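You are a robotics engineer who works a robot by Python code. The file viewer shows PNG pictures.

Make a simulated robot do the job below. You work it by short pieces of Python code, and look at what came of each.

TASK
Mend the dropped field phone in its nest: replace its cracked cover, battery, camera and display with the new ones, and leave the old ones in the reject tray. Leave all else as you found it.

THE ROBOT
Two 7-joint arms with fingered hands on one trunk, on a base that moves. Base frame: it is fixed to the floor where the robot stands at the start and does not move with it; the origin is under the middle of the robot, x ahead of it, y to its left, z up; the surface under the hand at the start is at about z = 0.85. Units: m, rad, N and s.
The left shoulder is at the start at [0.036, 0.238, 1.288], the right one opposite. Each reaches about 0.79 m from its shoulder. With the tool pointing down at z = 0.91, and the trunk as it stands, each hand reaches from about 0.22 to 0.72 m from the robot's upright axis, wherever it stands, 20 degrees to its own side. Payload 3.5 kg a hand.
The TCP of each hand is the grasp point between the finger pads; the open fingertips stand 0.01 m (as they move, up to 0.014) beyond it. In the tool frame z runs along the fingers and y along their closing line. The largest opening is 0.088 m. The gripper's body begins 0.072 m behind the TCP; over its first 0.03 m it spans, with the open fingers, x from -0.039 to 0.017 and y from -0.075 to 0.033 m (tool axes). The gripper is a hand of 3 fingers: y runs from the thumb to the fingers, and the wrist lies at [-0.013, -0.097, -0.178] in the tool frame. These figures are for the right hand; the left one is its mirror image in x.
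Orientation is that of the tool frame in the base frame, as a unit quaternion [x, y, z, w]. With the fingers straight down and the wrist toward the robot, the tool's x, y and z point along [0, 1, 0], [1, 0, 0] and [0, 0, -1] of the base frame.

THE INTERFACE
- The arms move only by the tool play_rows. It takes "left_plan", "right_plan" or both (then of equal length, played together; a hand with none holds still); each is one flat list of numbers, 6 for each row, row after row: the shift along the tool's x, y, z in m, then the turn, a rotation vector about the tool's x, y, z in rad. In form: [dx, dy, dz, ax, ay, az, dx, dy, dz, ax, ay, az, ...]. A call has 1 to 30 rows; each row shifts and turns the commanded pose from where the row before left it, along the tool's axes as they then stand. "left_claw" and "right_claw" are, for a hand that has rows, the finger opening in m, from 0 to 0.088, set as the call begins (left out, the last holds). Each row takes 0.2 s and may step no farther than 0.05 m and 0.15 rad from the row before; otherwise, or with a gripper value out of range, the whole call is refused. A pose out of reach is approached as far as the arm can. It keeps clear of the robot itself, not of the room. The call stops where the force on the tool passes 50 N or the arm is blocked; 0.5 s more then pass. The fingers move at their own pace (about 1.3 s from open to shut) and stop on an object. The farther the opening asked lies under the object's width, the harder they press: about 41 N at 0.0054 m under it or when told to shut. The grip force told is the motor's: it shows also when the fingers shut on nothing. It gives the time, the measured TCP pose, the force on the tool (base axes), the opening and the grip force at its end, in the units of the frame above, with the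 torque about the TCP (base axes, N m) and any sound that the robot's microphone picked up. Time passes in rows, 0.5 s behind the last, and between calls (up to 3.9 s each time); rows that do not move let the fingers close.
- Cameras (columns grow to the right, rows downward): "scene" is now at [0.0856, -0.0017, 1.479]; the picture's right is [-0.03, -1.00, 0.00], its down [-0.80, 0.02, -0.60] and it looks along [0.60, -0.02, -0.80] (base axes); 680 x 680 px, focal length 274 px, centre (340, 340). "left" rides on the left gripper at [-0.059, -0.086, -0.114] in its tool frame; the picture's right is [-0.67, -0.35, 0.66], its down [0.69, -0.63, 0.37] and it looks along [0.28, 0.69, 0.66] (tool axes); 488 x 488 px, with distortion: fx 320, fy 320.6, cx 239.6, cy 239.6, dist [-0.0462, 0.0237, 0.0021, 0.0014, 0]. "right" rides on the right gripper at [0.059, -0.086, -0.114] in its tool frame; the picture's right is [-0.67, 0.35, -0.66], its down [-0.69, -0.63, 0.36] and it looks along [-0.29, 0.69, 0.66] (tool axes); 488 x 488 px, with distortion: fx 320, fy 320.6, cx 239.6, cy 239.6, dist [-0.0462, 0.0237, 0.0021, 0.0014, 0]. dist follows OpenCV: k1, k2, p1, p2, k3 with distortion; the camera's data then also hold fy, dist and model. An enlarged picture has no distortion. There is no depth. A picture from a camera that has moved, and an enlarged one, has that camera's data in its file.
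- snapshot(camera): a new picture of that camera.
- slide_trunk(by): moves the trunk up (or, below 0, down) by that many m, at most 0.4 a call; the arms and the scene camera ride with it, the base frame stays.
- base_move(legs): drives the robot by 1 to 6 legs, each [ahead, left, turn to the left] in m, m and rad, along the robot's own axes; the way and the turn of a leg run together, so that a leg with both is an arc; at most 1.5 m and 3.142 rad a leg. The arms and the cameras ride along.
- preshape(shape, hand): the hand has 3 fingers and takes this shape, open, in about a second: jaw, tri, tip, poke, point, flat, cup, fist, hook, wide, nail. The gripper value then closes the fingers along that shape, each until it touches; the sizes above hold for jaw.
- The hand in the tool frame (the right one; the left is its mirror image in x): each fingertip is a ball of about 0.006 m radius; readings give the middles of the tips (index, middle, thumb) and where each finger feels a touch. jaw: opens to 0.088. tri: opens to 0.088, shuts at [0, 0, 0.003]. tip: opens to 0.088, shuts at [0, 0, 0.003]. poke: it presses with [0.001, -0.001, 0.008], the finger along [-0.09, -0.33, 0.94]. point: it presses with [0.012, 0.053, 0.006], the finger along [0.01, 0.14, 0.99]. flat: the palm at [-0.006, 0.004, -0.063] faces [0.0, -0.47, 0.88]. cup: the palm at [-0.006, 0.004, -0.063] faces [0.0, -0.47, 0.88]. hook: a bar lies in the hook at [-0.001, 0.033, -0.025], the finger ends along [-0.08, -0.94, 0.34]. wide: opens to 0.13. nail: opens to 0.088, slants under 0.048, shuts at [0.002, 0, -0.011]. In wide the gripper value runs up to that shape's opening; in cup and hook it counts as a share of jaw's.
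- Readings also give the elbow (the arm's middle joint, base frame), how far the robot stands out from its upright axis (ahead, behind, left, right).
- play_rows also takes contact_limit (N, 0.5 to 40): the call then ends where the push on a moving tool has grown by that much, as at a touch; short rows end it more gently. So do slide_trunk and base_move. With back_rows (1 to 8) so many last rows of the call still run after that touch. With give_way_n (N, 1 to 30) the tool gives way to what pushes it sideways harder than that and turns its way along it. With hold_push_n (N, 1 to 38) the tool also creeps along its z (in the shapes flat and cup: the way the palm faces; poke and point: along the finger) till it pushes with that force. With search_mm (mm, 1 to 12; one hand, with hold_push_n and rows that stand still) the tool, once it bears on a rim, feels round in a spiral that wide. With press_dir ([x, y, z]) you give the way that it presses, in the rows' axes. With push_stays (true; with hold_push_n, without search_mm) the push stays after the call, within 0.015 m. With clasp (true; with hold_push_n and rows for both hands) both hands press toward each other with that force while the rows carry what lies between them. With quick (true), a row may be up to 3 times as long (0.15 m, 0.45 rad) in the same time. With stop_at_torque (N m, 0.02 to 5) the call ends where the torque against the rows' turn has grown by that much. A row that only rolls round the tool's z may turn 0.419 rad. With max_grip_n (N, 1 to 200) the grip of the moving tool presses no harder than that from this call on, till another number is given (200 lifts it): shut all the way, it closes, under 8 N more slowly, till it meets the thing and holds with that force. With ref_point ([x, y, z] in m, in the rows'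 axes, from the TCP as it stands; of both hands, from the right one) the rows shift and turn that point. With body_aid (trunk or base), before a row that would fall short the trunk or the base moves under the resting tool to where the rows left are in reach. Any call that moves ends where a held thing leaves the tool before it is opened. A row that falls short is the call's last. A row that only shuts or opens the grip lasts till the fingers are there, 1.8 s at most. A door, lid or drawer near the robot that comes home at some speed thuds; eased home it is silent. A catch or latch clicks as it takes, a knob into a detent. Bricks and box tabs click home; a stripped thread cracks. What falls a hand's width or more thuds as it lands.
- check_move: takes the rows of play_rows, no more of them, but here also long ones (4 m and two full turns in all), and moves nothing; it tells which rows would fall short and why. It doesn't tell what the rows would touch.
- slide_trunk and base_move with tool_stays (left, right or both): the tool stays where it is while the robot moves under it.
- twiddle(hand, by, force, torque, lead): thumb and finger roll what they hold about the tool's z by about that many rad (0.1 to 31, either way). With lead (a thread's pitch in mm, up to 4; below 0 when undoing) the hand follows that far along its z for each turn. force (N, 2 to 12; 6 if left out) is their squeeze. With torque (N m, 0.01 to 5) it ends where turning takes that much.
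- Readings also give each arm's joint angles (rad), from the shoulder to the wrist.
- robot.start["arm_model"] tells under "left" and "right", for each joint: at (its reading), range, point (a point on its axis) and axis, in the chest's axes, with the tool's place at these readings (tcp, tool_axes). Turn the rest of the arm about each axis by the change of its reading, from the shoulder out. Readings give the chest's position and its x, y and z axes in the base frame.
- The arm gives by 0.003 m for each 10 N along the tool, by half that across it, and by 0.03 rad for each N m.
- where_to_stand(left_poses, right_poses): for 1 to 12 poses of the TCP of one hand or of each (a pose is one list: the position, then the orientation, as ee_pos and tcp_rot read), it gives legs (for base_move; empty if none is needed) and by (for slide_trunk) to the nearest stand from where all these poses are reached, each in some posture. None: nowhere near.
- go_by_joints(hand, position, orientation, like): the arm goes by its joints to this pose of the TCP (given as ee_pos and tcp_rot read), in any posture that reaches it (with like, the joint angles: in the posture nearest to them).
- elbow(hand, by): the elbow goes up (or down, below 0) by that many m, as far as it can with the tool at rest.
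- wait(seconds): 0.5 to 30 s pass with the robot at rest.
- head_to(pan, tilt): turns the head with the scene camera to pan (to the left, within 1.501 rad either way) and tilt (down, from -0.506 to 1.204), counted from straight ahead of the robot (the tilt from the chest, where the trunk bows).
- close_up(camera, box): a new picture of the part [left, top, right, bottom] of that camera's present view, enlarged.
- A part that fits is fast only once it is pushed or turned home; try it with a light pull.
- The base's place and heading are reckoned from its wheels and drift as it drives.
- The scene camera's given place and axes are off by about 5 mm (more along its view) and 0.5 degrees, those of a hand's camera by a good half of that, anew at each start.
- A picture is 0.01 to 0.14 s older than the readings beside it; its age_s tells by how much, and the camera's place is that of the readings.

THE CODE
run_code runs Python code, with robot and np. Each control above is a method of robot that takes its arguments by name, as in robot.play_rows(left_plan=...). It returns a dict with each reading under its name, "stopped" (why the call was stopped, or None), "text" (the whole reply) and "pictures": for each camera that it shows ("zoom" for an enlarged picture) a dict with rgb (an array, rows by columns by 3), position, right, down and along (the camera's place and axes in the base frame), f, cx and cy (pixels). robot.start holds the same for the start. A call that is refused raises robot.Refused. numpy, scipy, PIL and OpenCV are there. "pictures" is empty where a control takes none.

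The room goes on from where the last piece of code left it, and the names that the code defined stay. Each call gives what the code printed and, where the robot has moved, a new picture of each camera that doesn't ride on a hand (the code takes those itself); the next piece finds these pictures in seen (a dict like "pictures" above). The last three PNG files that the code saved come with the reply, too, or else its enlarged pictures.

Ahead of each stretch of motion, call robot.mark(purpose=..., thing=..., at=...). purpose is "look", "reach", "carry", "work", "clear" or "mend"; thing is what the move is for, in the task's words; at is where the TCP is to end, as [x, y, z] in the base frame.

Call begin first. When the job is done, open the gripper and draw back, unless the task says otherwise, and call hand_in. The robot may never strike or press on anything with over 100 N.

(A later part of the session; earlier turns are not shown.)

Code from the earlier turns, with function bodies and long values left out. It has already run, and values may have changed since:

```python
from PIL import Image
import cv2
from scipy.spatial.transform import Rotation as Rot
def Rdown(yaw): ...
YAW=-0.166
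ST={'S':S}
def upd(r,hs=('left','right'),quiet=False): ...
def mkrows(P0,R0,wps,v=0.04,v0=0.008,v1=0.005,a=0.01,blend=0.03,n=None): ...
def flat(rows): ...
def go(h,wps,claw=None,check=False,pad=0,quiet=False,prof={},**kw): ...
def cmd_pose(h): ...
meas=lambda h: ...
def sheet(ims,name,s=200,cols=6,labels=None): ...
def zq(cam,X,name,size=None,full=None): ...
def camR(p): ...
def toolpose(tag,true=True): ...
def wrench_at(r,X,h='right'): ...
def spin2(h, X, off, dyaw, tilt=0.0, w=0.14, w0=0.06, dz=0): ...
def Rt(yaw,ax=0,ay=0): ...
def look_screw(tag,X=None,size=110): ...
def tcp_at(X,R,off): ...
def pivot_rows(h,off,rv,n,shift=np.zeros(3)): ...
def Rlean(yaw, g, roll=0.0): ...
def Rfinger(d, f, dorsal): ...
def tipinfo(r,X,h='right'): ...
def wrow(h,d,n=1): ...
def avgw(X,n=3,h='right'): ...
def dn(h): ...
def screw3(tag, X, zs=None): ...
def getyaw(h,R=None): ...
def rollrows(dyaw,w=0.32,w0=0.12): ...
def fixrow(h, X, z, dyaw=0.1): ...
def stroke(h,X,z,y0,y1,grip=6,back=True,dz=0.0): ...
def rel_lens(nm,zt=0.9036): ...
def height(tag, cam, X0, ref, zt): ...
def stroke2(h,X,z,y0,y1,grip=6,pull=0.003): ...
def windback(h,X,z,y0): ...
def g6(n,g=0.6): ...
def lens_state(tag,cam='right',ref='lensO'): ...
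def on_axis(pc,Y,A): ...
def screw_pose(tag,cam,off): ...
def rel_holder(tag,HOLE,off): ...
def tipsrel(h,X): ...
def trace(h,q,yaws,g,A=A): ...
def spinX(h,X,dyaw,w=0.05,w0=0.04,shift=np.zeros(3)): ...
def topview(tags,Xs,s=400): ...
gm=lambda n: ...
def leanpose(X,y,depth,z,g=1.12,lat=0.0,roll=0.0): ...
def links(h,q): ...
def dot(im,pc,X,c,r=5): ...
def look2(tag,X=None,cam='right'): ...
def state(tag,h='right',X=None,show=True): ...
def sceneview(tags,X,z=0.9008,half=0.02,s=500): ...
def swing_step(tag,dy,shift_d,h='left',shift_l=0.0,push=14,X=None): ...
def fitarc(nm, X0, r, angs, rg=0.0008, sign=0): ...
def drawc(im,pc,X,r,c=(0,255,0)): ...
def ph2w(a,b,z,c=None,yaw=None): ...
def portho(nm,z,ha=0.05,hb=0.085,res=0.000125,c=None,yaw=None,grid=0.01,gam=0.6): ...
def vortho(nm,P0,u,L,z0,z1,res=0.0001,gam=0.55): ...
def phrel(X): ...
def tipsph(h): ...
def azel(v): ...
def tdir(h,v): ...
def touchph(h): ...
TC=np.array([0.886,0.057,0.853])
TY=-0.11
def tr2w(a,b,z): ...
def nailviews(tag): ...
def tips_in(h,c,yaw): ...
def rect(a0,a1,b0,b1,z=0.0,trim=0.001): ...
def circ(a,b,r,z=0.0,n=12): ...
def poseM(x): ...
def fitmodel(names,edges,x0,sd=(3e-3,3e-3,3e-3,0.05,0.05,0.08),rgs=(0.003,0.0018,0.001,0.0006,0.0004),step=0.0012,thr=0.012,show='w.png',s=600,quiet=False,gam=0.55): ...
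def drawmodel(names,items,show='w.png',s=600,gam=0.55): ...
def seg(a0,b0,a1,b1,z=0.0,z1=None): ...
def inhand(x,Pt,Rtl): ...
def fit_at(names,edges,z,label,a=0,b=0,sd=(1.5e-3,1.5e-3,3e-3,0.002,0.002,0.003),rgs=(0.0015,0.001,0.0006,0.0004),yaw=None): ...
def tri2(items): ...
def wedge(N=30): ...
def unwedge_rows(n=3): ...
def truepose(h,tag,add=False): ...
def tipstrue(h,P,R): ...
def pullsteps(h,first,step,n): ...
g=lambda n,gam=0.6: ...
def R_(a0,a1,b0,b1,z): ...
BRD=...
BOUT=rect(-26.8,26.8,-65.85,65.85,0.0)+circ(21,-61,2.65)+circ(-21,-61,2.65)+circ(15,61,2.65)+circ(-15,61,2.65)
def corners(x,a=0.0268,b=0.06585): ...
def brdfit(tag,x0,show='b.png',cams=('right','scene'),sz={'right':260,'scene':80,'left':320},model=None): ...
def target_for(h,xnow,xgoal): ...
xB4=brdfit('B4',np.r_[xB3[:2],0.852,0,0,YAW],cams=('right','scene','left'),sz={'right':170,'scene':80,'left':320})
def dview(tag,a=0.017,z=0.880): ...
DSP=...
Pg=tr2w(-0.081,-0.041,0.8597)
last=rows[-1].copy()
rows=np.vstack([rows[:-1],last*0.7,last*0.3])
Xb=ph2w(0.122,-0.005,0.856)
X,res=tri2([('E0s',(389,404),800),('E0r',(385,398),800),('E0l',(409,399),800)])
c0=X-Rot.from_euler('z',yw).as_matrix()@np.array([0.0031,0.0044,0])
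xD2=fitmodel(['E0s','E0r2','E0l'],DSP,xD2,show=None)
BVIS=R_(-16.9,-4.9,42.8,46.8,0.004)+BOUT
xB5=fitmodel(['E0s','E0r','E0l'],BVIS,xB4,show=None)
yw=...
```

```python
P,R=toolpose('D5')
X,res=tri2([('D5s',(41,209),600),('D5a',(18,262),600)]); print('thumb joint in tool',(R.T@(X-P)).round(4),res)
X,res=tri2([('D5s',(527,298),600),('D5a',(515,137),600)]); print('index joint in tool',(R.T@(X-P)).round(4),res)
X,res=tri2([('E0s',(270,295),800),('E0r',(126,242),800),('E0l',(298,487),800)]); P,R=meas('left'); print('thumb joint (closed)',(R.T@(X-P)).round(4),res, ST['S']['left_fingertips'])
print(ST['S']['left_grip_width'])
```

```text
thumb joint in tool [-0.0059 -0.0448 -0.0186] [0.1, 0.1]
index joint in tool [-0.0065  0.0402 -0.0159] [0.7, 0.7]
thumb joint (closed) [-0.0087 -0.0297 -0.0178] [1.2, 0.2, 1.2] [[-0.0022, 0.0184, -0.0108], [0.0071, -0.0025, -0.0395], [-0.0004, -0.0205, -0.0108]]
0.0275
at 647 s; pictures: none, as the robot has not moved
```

```python
yD=xD2[5]; Pq=xD2[:3]+poseM(xD2)@np.array([0,0.004,0]); Pq[2]=0.8635
robot.mark(purpose='mend',thing='old display, fallen on the board',at=[float(Pq[0]),float(Pq[1]),0.8502])
P0,R0=cmd_pose('left')
r=go('left',[(np.r_[Pq[:2],0.876],Rdown(yD)),(Pq,Rdown(yD))],claw=0.048,prof=dict(v=0.042,v0=0.014,v1=0.005,a=0.014,blend=0.012))
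def dfit(tag,x0,cams=('scene','right','left'),sz={'scene':50,'right':110,'left':220},model=None,show='b.png',**kw):
    nm=[tag+c[0] for c in cams if zq(c,x0[:3],tag+c[0],size=sz[c]) is not None]
    return nm
nm=dfit('E1',xD2)
P,R=truepose('left','E1'); 
xl=fitmodel(['E1l'],DSP,xD2,sd=(3e-3,3e-3,3e-4,0.005,0.005,0.02),show=None)
P,R=toolpose('E1',False); print('display in tool',inhand(xl,P,R)[0].round(4)); tips_in('left',xD2,yD)
sheet([g(n) for n in nm],'a.png',s=660,cols=3)
```

```text
t 650.7 stopped: None
left [0.6752 0.0163 0.8633] yaw 0.445 zax [-0.002  0.004 -1.   ] F [-0.4, -0.3, 0.7] T [0.01, -0.02, -0.03] w 0.0485 gf 0.1 q [ 0.54  0.   -0.75  1.4   0.37 -1.96  1.99] tips [[-0.0003, 0.0302, -0.011], [0.0073, -0.0034, -0.039], [-0.0001, -0.0301, -0.0116]]
  | right_touch: [[0.002, 0.0056, 0.009], -, -]
  | left joints allow a turn about the tool's z of: [2.967, -0.349]
E1 left 2 bolts; true TCP (phone frame) [ 0.1157 -0.007   0.8646] cmd [ 0.115  -0.0061  0.863 ]
fit [0.6776 0.0132 0.86  ] tilt [-0.007  0.013] yaw 0.4429 sd [0.19 0.24 0.37] [0.006 0.005 0.004] inl 167/174/195
display in tool [-0.0022  0.0001  0.0043]
tips [[0.0307, 0.0035, 0.8743], [-0.0029, 0.011, 0.9023], [-0.0296, 0.0037, 0.8749]] touch []
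at 651 s; pictures: scene, a.png
```

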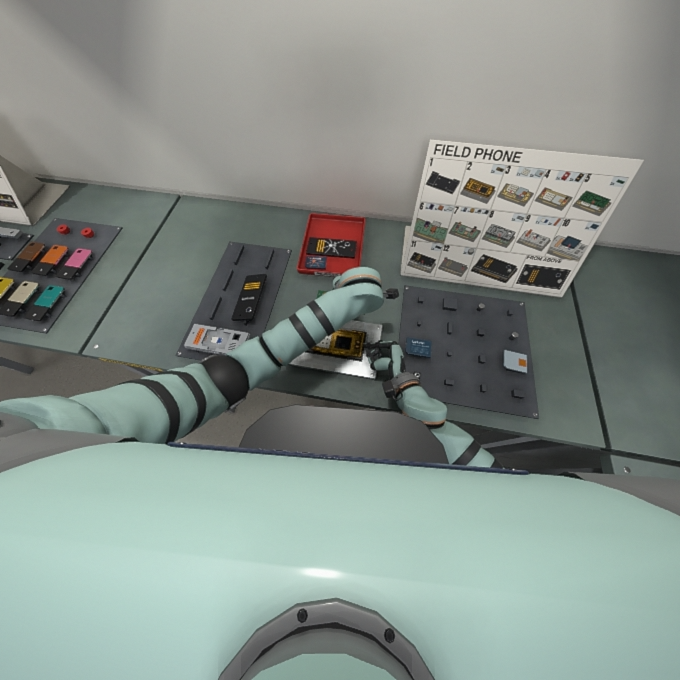

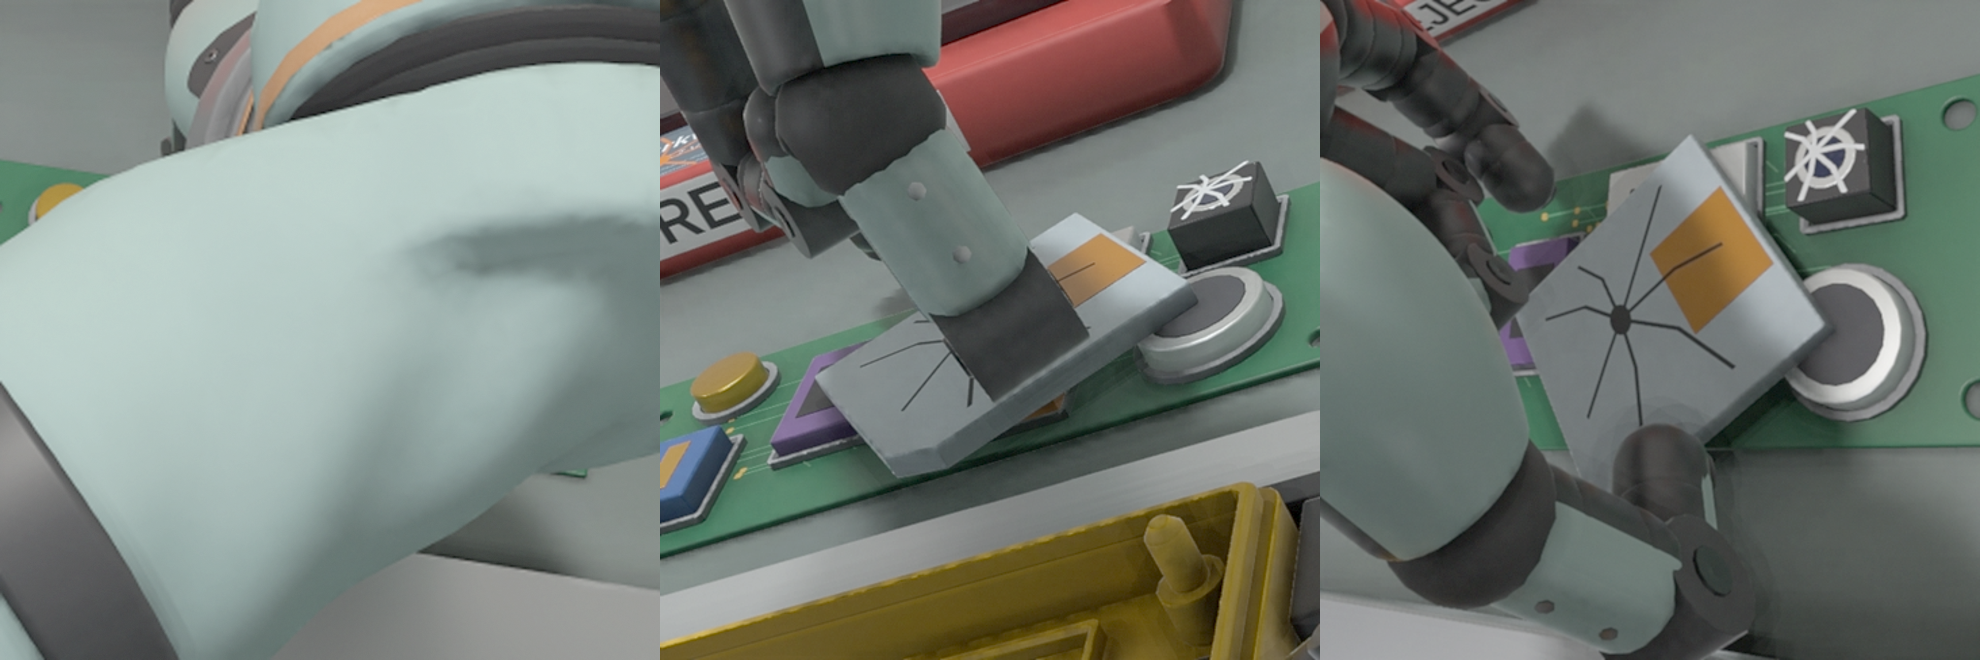

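```python
M=poseM(xD2)
r=upd(robot.play_rows(left_plan=wrow('left',M@np.array([0.0003,0.001,0])+[0,0,-0.006],2)+wrow('left',[0,0,-0.0075],4),contact_limit=1.5),('left',))
P,R=truepose('left','E2'); nm=dfit('E2',xD2,cams=('right','left'),sz={'right':100,'left':200})
xl=fitmodel(nm,DSP,xD2,show=None); print('display in tool',inhand(xl,P,R)[0].round(4)); tips_in('left',xD2,yD)
sheet([g(n) for n in nm],'a.png',s=800,cols=3)
```

```text
t 652.7 stopped: stopped in row 6 (left hand): the force on the tool changed by as much as was asked; the commanded pose now lies on the row's line, as far along as the tool got
left [0.6746 0.018  0.85  ] yaw 0.442 zax [-0.002  0.004 -1.   ] F [-0.6, 0.0, 0.1] T [-0.03, -0.01, 0.02] w 0.0486 gf 0.1 q [ 0.53  0.01 -0.77  1.38  0.35 -1.92  2.  ] tips [[-0.0002, 0.0302, -0.01], [0.0073, -0.0034, -0.039], [0.0, -0.0316, -0.0108]]
  | left_touch: [[0.0046, 0.0293, -0.0054], -, -]
  | right_touch: [[0.0021, 0.0064, 0.0086], -, -]
  | left joints allow a turn about the tool's z of: [2.967, -0.349]
  | stopped in row 6 (left hand): the force on the tool changed by as much as was asked; the commanded pose now lies on the row's line, as far along as the tool got
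E2 left 2 bolts; true TCP (phone frame) [ 0.1137 -0.0054  0.8519] cmd [ 0.1144 -0.005   0.851 ]
fit [0.6779 0.0133 0.8595] tilt [-0.02   0.013] yaw 0.4346 sd [0.1  0.07 0.09] [0.004 0.003 0.004] inl 304/333/390
display in tool [-0.0051  0.0023 -0.0076]
tips [[0.0309, 0.0054, 0.86], [-0.0027, 0.0128, 0.889], [-0.0309, 0.0057, 0.8608]] touch [[0.03, 0.0102, 0.8554], None, None]
at 653 s; pictures: scene, a.png
```

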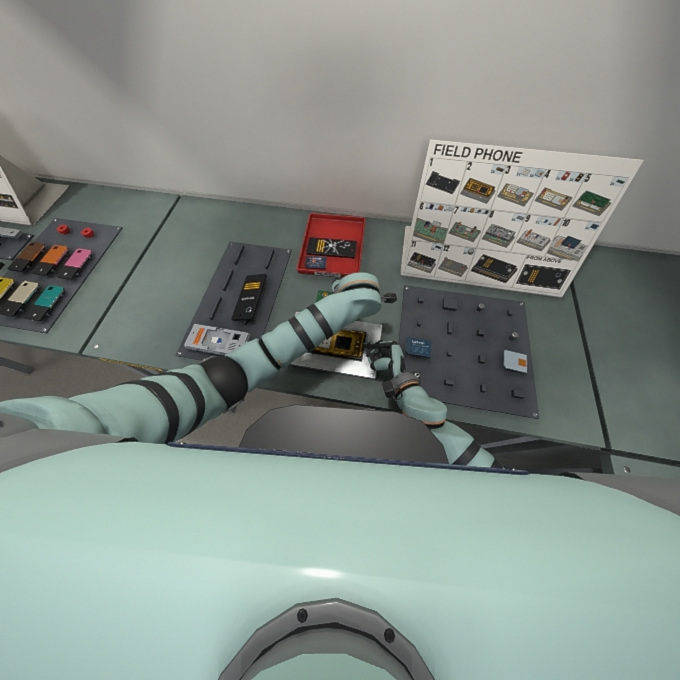

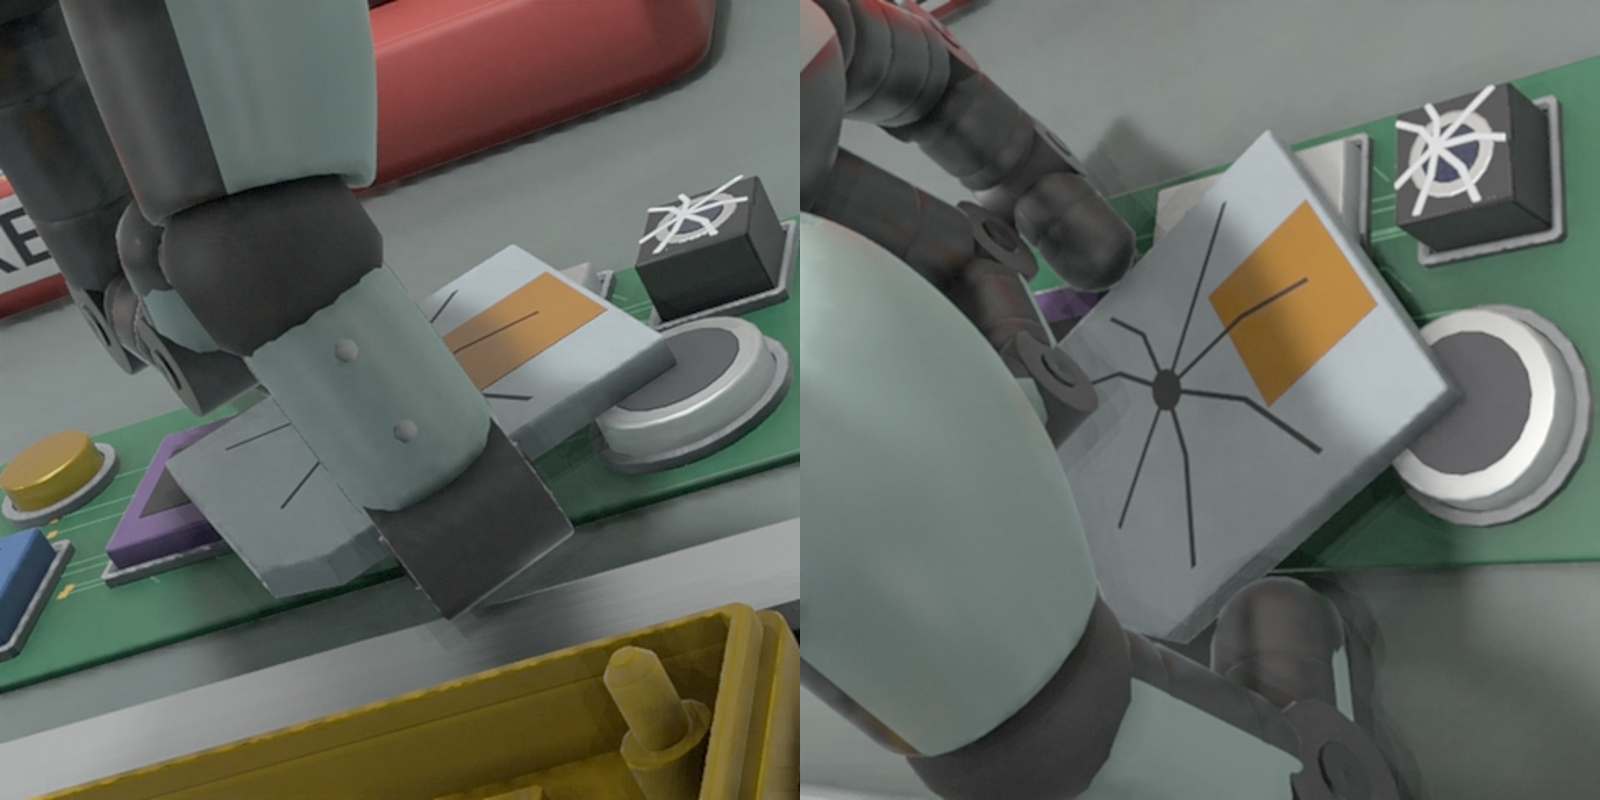

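```python
r=upd(robot.play_rows(left_plan=wrow('left',M@np.array([0.0014,-0.0022,0])+[0,0,-0.0008],1)),('left',),True)
r=upd(robot.play_rows(left_plan=[0.]*6,left_claw=0.0,max_grip_n=12),('left',))
P,R=truepose('left','E3'); nm=dfit('E3',xD2,cams=('right','left'),sz={'right':100,'left':200})
xl=fitmodel(nm,DSP,xl,show=None); print('display in tool',inhand(xl,P,R)[0].round(4)); tips_in('left',xD2,yD)
sheet([g(n) for n in nm],'a.png',s=800,cols=3)
```

```text
t 654.7 stopped: None
left [0.6752 0.0173 0.8498] yaw 0.445 zax [-0.001  0.006 -1.   ] F [-0.5, 1.3, 2.6] T [-0.01, -0.02, 0.03] w 0.0391 gf 12.4 q [ 0.54  0.01 -0.77  1.36  0.35 -1.91  2.  ] tips [[-0.0011, 0.0258, -0.0113], [0.0062, -0.0036, -0.045], [-0.0003, -0.0251, -0.0121]]
  | left_mean force: [-0.53, 0.31, 0.62]
  | left_touch: [[-0.0019, 0.0228, -0.0092], -, [-0.0007, -0.0211, -0.0109]]
  | right_mean force: [-8.22, -27.47, 9.61]
  | right_touch: [[0.0012, 0.0069, 0.0093], -, -]
  | left joints allow a turn about the tool's z of: [2.793, -0.349]
E3 left 2 bolts; true TCP (phone frame) [ 0.1162 -0.0058  0.8514] cmd [ 0.1171 -0.006   0.85  ]
fit [0.6796 0.0128 0.8587] tilt [-0.092  0.054] yaw 0.4105 sd [0.15 0.08 0.12] [0.004 0.004 0.004] inl 214/269/390
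display in tool [-0.0046  0.0018 -0.0073]
tips [[0.0267, 0.0036, 0.8611], [-0.0027, 0.0107, 0.8948], [-0.0242, 0.0044, 0.8619]] touch [[0.0237, 0.0028, 0.859], None, [-0.0202, 0.004, 0.8607]]
at 655 s; pictures: scene, a.png
```

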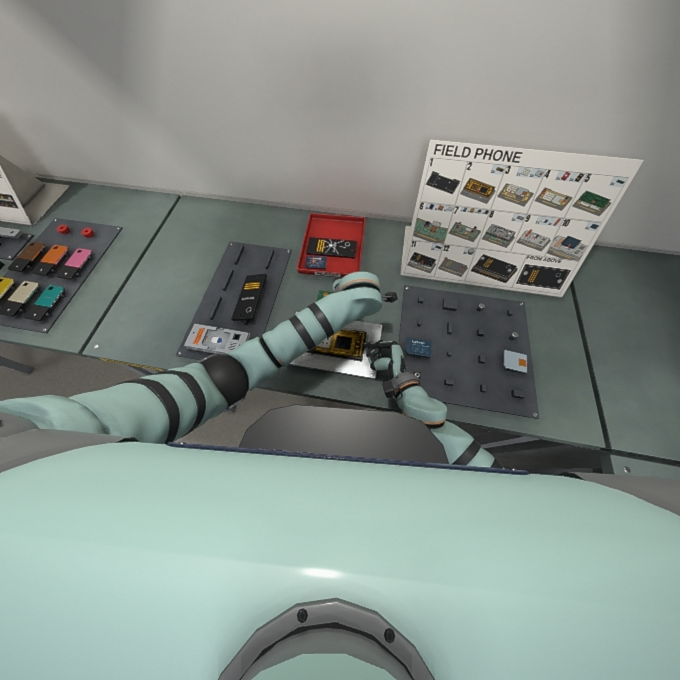

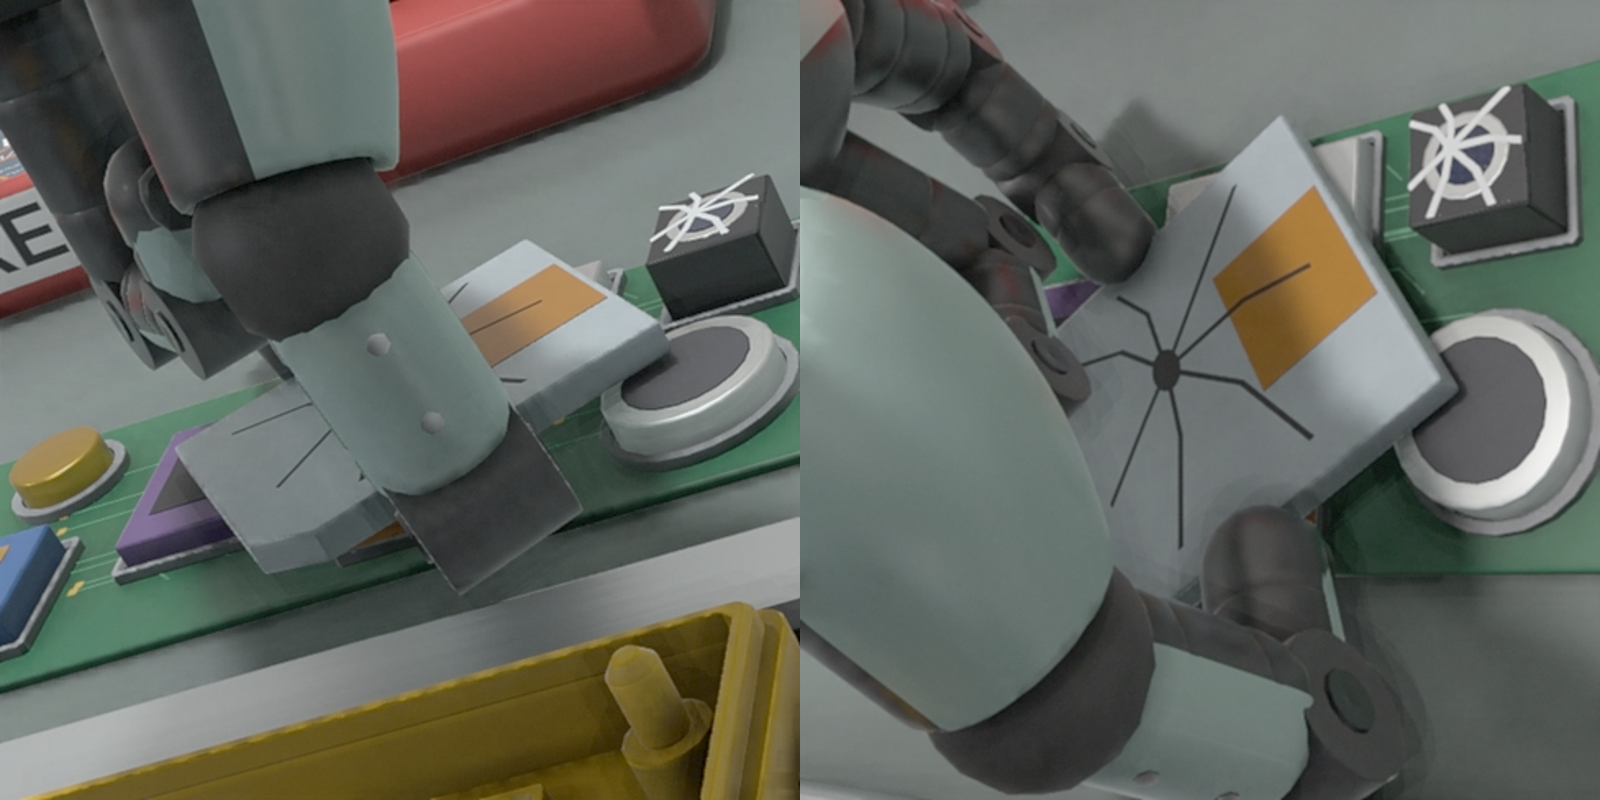

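```python
P0,R0=cmd_pose('left'); Rg=Rt(TY,0.1,0); Pg=tr2w(-0.0815,-0.049,0.859)
robot.mark(purpose='carry',thing='old display, to the reject tray',at=[float(x) for x in Pg])
rows=np.vstack([np.array(wrow('left',[0,0,0.014],2)).reshape(-1,6),mkrows(P0+[0,0,0.014],R0,[(P0+[0.01,0,0.022],R0),(np.r_[Pg[:2],0.874],Rg),(Pg,Rg)],v=0.036,v0=0.012,v1=0.005,a=0.014,blend=0.015)])
print(len(rows))
r=upd(robot.play_rows(left_plan=flat(rows)),('left',))
zq('right',tr2w(-0.08,-0.04,0.86),'T1r',size=110); zq('left',tr2w(-0.08,-0.05,0.86),'T1l',size=280); zq('right',Xb,'E4r',size=165)
sheet([g('T1r'),g('T1l'),g('E4r')],'a.png',s=660,cols=3)
```

```text
10
t 657.1 stopped: None
left [0.8002 0.0161 0.8595] yaw -0.113 zax [-0.101  0.014 -0.995] F [-0.6, 0.4, 1.4] T [-0.01, 0.02, 0.04] w 0.0372 gf 12.1 q [ 0.94  0.12 -0.8   0.84  0.69 -1.2   1.11] tips [[-0.0013, 0.0235, -0.0094], [0.0069, -0.0016, -0.0489], [-0.0001, -0.0263, -0.0112]]
  | left_touch: [[0.0023, 0.0216, -0.0046], -, [-0.0005, -0.022, -0.0103]]
  | right_touch: [[0.0029, 0.0055, 0.0089], -, -]
  | left joints allow a turn about the tool's z of: [0.873, -0.524]
at 657 s; pictures: scene, a.png
```

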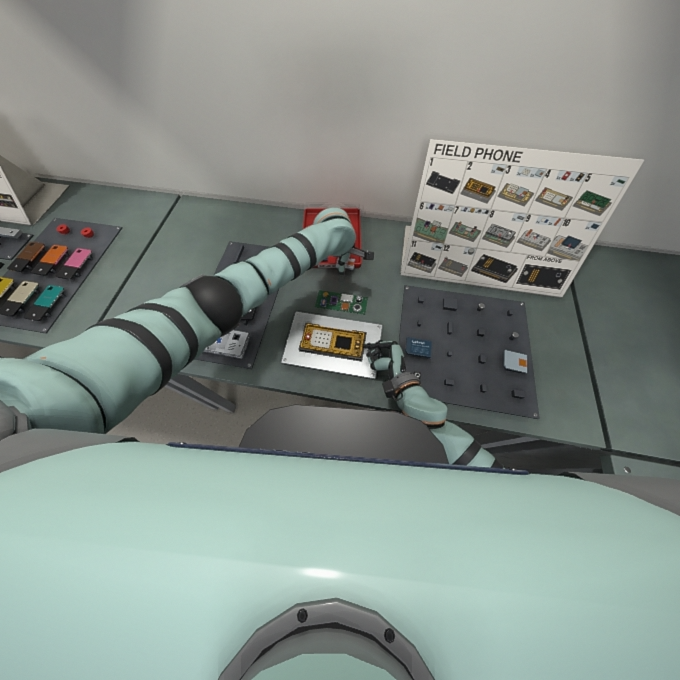

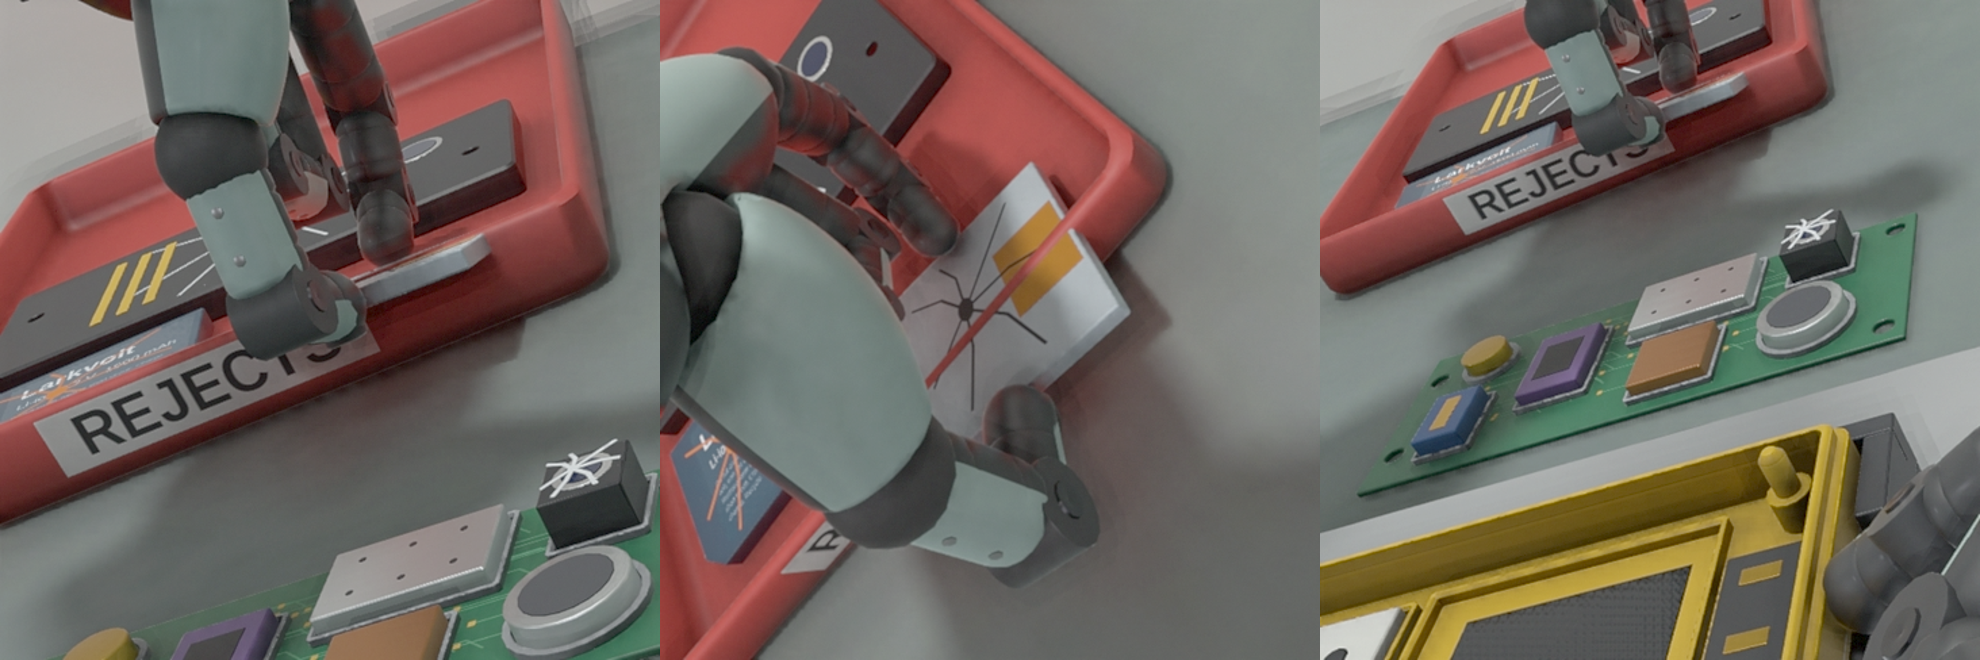

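```python
zq('scene',tr2w(0.0,0,0.855),'T2',size=100)
Image.fromarray(np.hstack([portho('T0',0.8545,ha=0.16,hb=0.12,res=0.0003,c=TC,yaw=TY,grid=0.02),portho('T2',0.8545,ha=0.16,hb=0.12,res=0.0003,c=TC,yaw=TY,grid=0.02)])).save('a.png')
zq('right',tr2w(-0.08,-0.06,0.86),'T2r',size=82); zq('left',tr2w(-0.07,-0.08,0.86),'T2l',size=160); zq('scene',tr2w(-0.07,-0.07,0.86),'T2s',size=40)
sheet([g('T2r'),g('T2l'),g('T2s')],'b.png',s=660,cols=3)
```

```text
at 657 s; pictures: a.png, b.png
```

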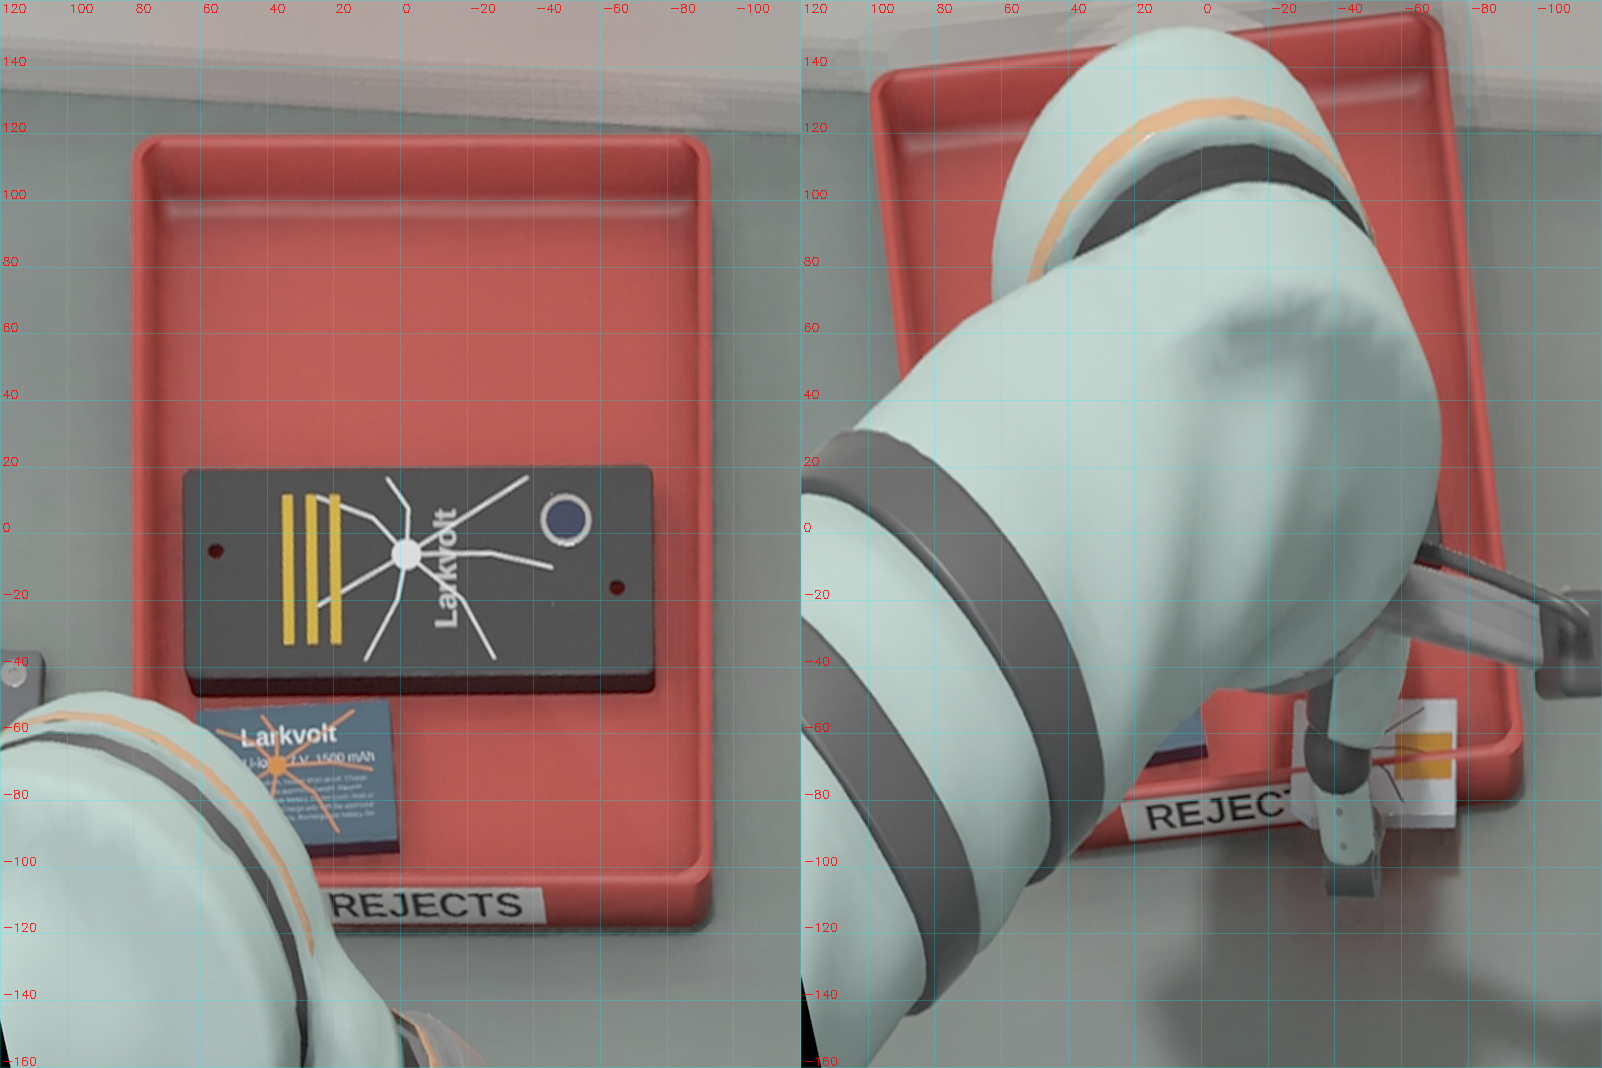

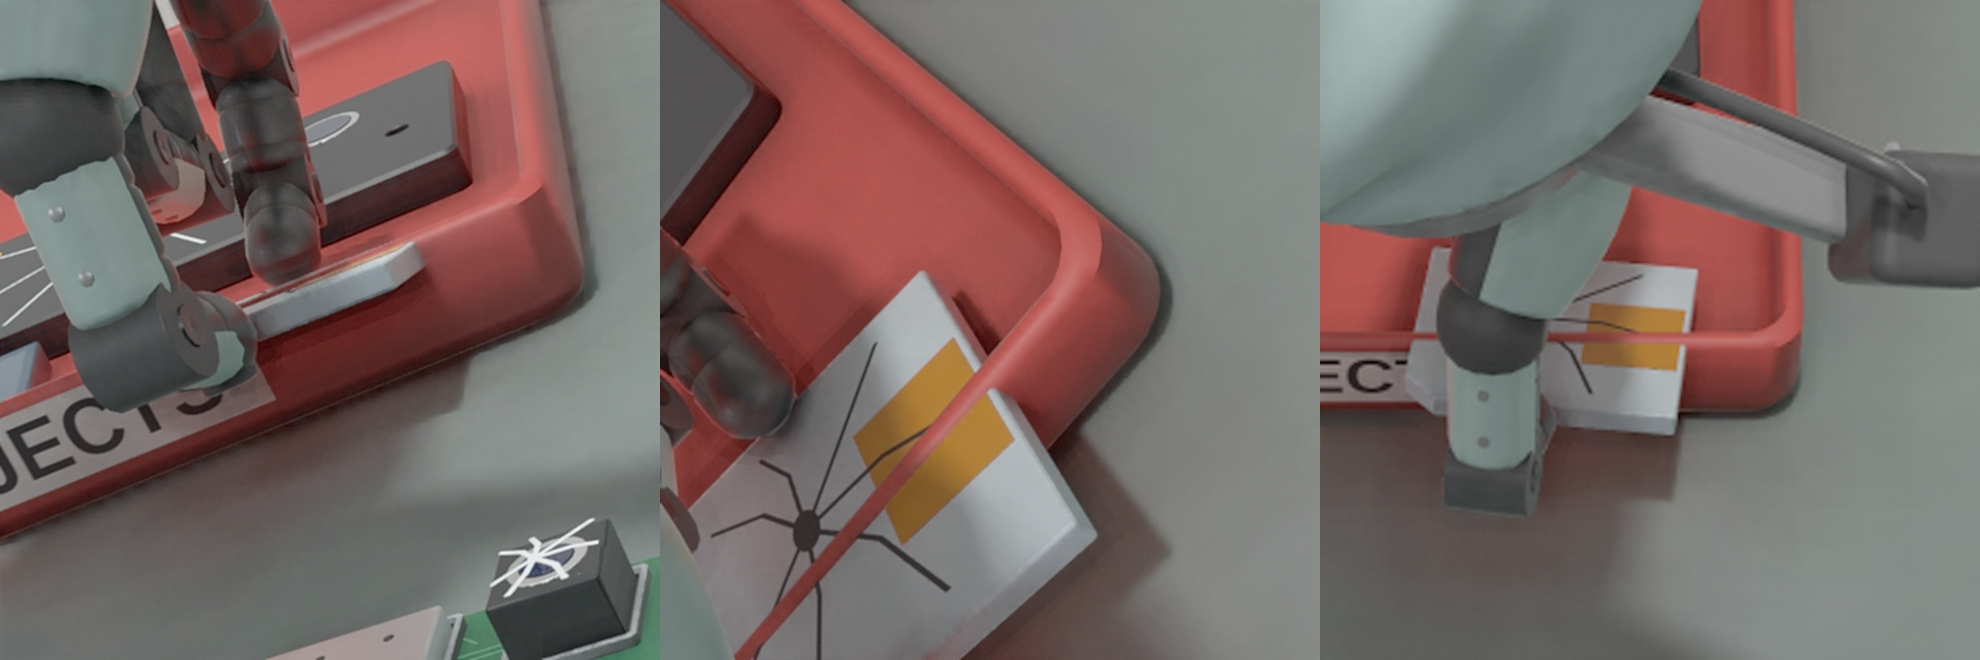

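```python
TC0,TY0=TC.copy(),TY
TC1=ph2w(0.0284,0.0081,0.853,TC0,TY0); TY1=TY0+0.104
P0,R0=cmd_pose('left'); Rg=Rt(TY1,0.1,0); Pg=ph2w(-0.0805,-0.048,0.8605,TC1,TY1); print(Pg)
robot.mark(purpose='mend',thing='old display, into the reject tray',at=[float(x) for x in Pg])
def wp_rows(P0,R0,wps):
    rows=[];P,R=np.array(P0,float),R0
    for P2,R2 in wps:
        rows.append(np.r_[R.T@(P2-P),Rot.from_matrix(R.T@R2).as_rotvec()]); P,R=np.array(P2,float),R2
    return np.array(rows)
def sl(Ra,Rb,t): return Ra@Rot.from_rotvec(t*Rot.from_matrix(Ra.T@Rb).as_rotvec()).as_matrix()
d=Pg-P0; d[2]=0
W=[(P0+[0,0,0.010],R0),(P0+0.15*d+[0,0,0.016],sl(R0,Rg,0.15)),(P0+0.6*d+[0,0,0.016],sl(R0,Rg,0.6)),(P0+d+[0,0,0.014],Rg),(Pg+[0,0,0.006],Rg),(Pg,Rg)]
r=upd(robot.play_rows(left_plan=flat(wp_rows(P0,R0,W))),('left',))
zq('right',Pg,'T3r',size=90); zq('left',Pg,'T3l',size=280)
sheet([g('T3r'),g('T3l')],'a.png',s=700,cols=3)
```

```text
[0.8343 0.0144 0.8605]
t 659.5 stopped: None
left [0.8338 0.0154 0.8603] yaw -0.004 zax [-0.1    0.007 -0.995] F [0.6, 1.0, 0.7] T [0.03, 0.03, 0.04] w 0.0372 gf 11.7 q [ 1.15 -0.05 -0.77  0.31  0.69 -0.96  1.02] tips [[-0.0013, 0.0235, -0.0094], [0.0069, -0.0016, -0.0489], [-0.0001, -0.0263, -0.0112]]
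  | left_touch: [[0.0035, 0.0225, -0.0056], -, [0.001, -0.0227, -0.011]]
  | right_touch: [[0.0022, 0.0052, 0.0094], -, -]
  | left joints allow a turn about the tool's z of: [0.349, 0.0]
at 660 s; pictures: scene, a.png
```

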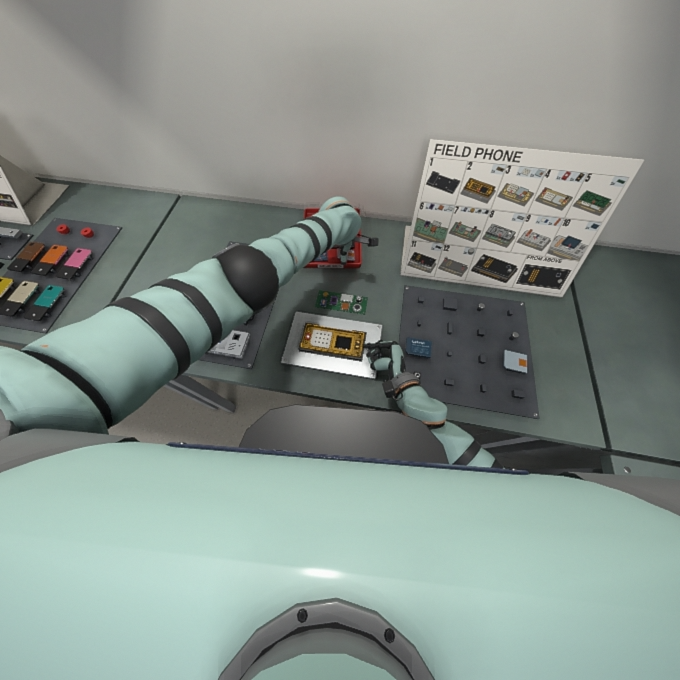

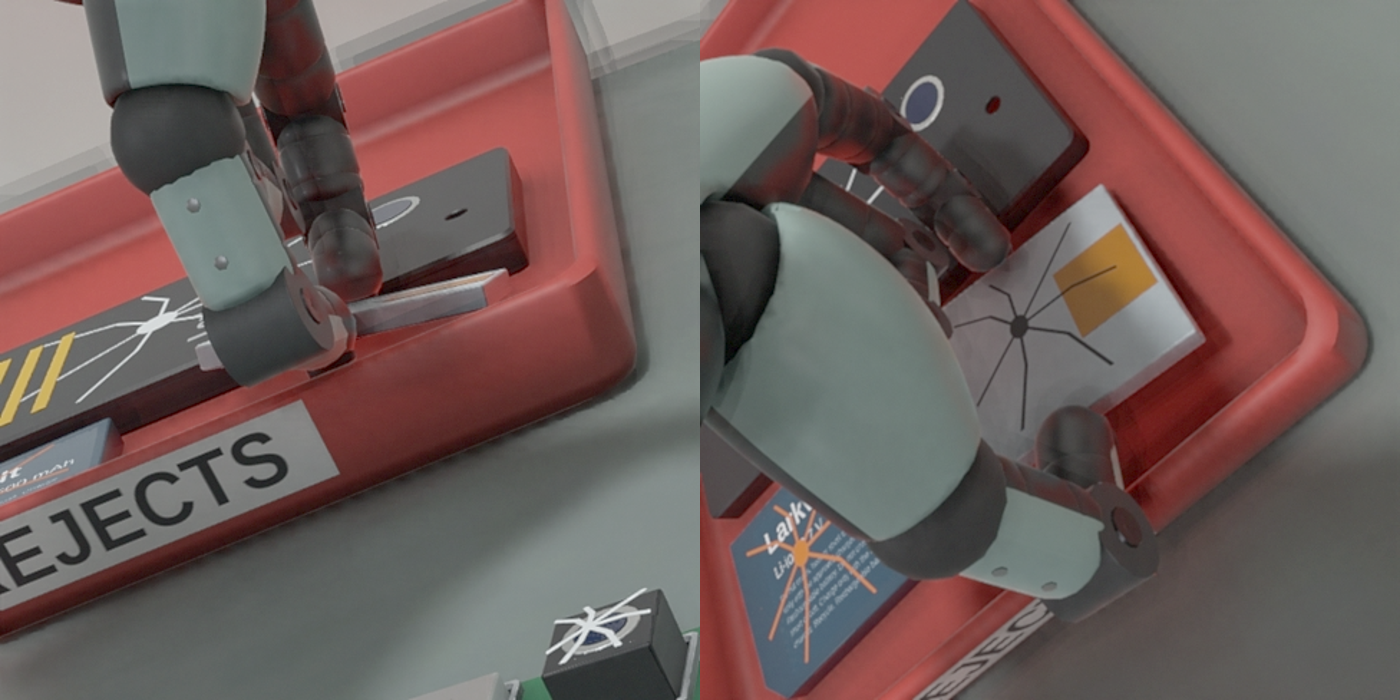

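```python
robot.mark(purpose='clear',thing='old display',at=[float(x) for x in Pg+[0,0,0.01]])
r=upd(robot.play_rows(left_plan=[0.]*6+wrow('left',[-0.001,0,0.010],1),left_claw=0.046),('left',))
zq('right',Pg,'T4r',size=120); zq('left',Pg,'T4l',size=320); zq('scene',tr2w(0.0,0,0.855),'T4',size=100)
sheet([g('T4r'),g('T4l'),g('T4')],'a.png',s=660,cols=3)
```

```text
t 661.0 stopped: None
left [0.8341 0.0165 0.8705] yaw -0.004 zax [-0.1    0.007 -0.995] F [0.1, 0.7, -0.2] T [-0.02, -0.02, 0.01] w 0.0458 gf 0.0 q [ 1.12  0.03 -0.87  0.48  0.77 -1.06  1.11] tips [[-0.0007, 0.0292, -0.0109], [0.0072, -0.0028, -0.0407], [-0.0003, -0.0302, -0.0112]]
  | right_touch: [[0.0027, 0.0066, 0.009], -, -]
  | left joints allow a turn about the tool's z of: [0.524, -0.175]
at 661 s; pictures: scene, a.png
```

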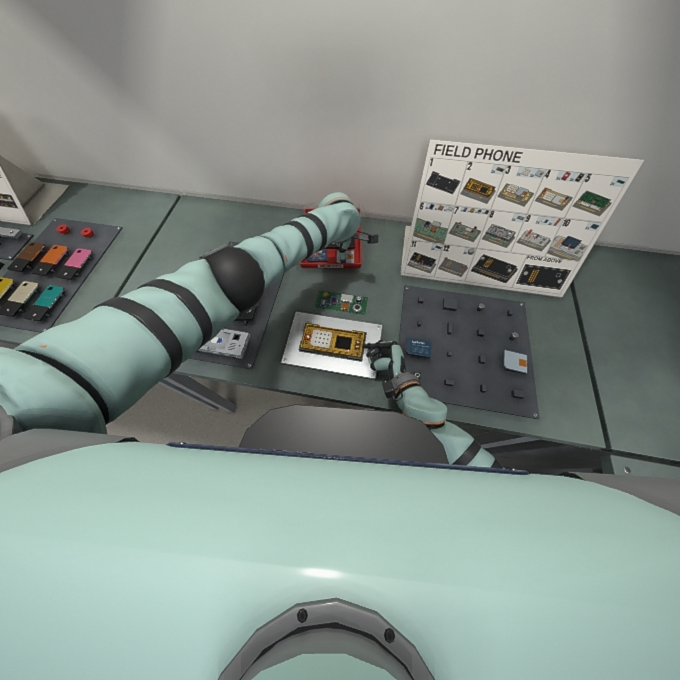

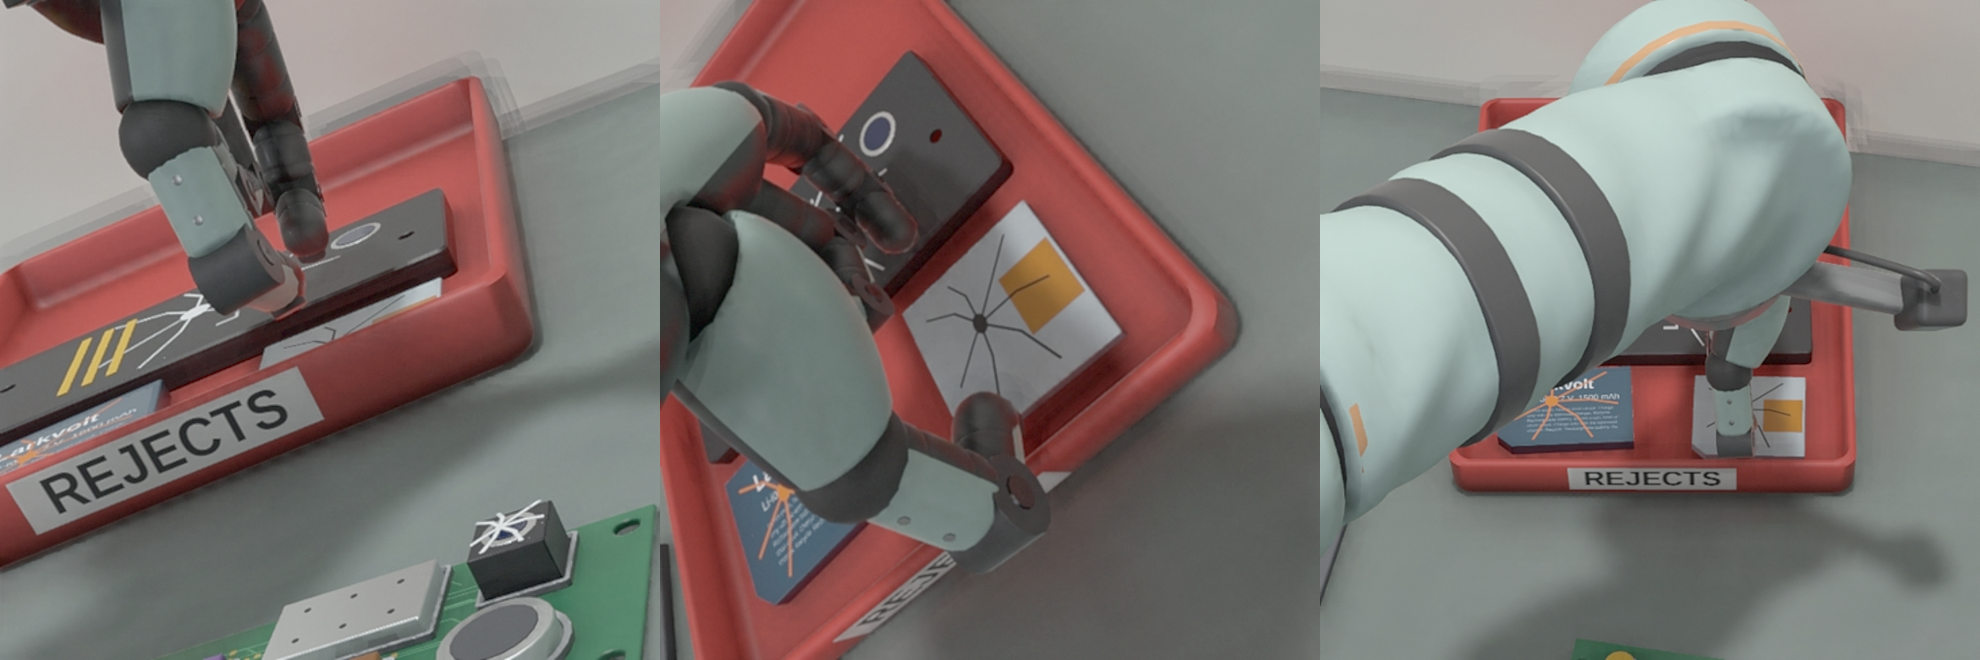

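```python
P0,R0=cmd_pose('left'); t1=lambda a,b,z: ph2w(a,b,z,TC1,TY1)
Pc=t1(-0.135,-0.048,0.859); dv=ph2w(-0.033,0.003,0,np.zeros(3),TY0); Pe=Pc+dv
robot.mark(purpose='mend',thing='reject tray, back to its place',at=[float(x) for x in Pe])
W=[(t1(-0.093,-0.048,0.872),R0),(t1(-0.112,-0.048,0.871),R0),(t1(-0.123,-0.048,0.865),R0),(t1(-0.128,-0.048,0.8595),R0),(Pc,R0)]+[(Pc+dv*t,R0) for t in (0.25,0.55,0.85,1.0)]
r=upd(robot.play_rows(left_plan=flat(wp_rows(P0,R0,W))),('left',))
zq('scene',tr2w(0.0,0,0.855),'T5',size=100); zq('left',Pe+[0.03,0,0],'T5l',size=320)
Image.fromarray(np.hstack([portho('T0',0.8545,ha=0.16,hb=0.12,res=0.0004,c=TC,yaw=TY,grid=0.02),portho('T5',0.8545,ha=0.16,hb=0.12,res=0.0004,c=TC,yaw=TY,grid=0.02),cv2.resize(g('T5l'),(801,801))])).save('a.png')
```

```text
t 663.3 stopped: None
left [0.7477 0.0243 0.8594] yaw -0.004 zax [-0.097  0.004 -0.995] F [1.7, 0.0, -0.6] T [-0.04, 0.01, 0.0] w 0.0477 gf 0.1 q [ 0.8   0.21 -0.88  1.19  0.68 -1.46  1.45] tips [[-0.0003, 0.0301, -0.0107], [0.0074, -0.0028, -0.0392], [-0.0003, -0.0302, -0.0112]]
  | left_touch: [[0.0005, 0.0252, -0.0085], -, -]
  | right_touch: [[0.0025, 0.0058, 0.0094], -, -]
  | left joints allow a turn about the tool's z of: [1.571, -0.873]
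at 663 s; pictures: scene
```

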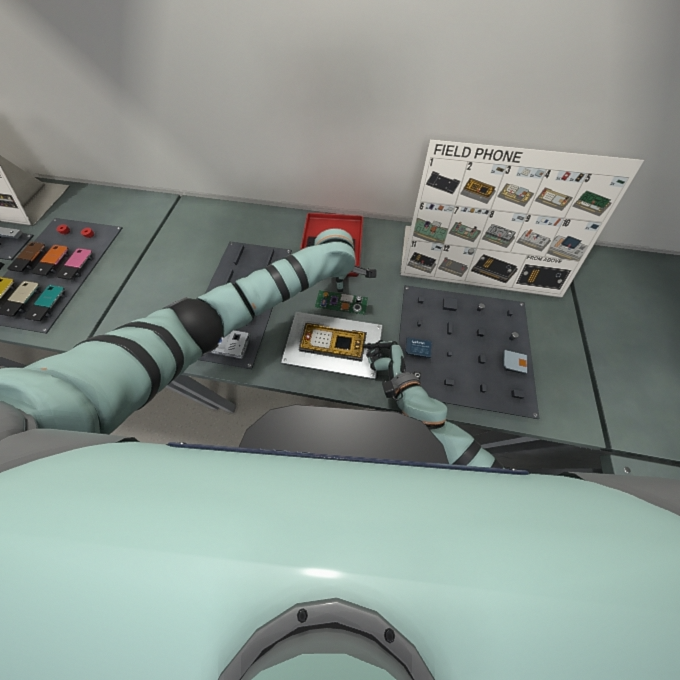

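View /tmp/a.png

```text
The path /tmp/a.png does not exist. Please provide a valid path.
```

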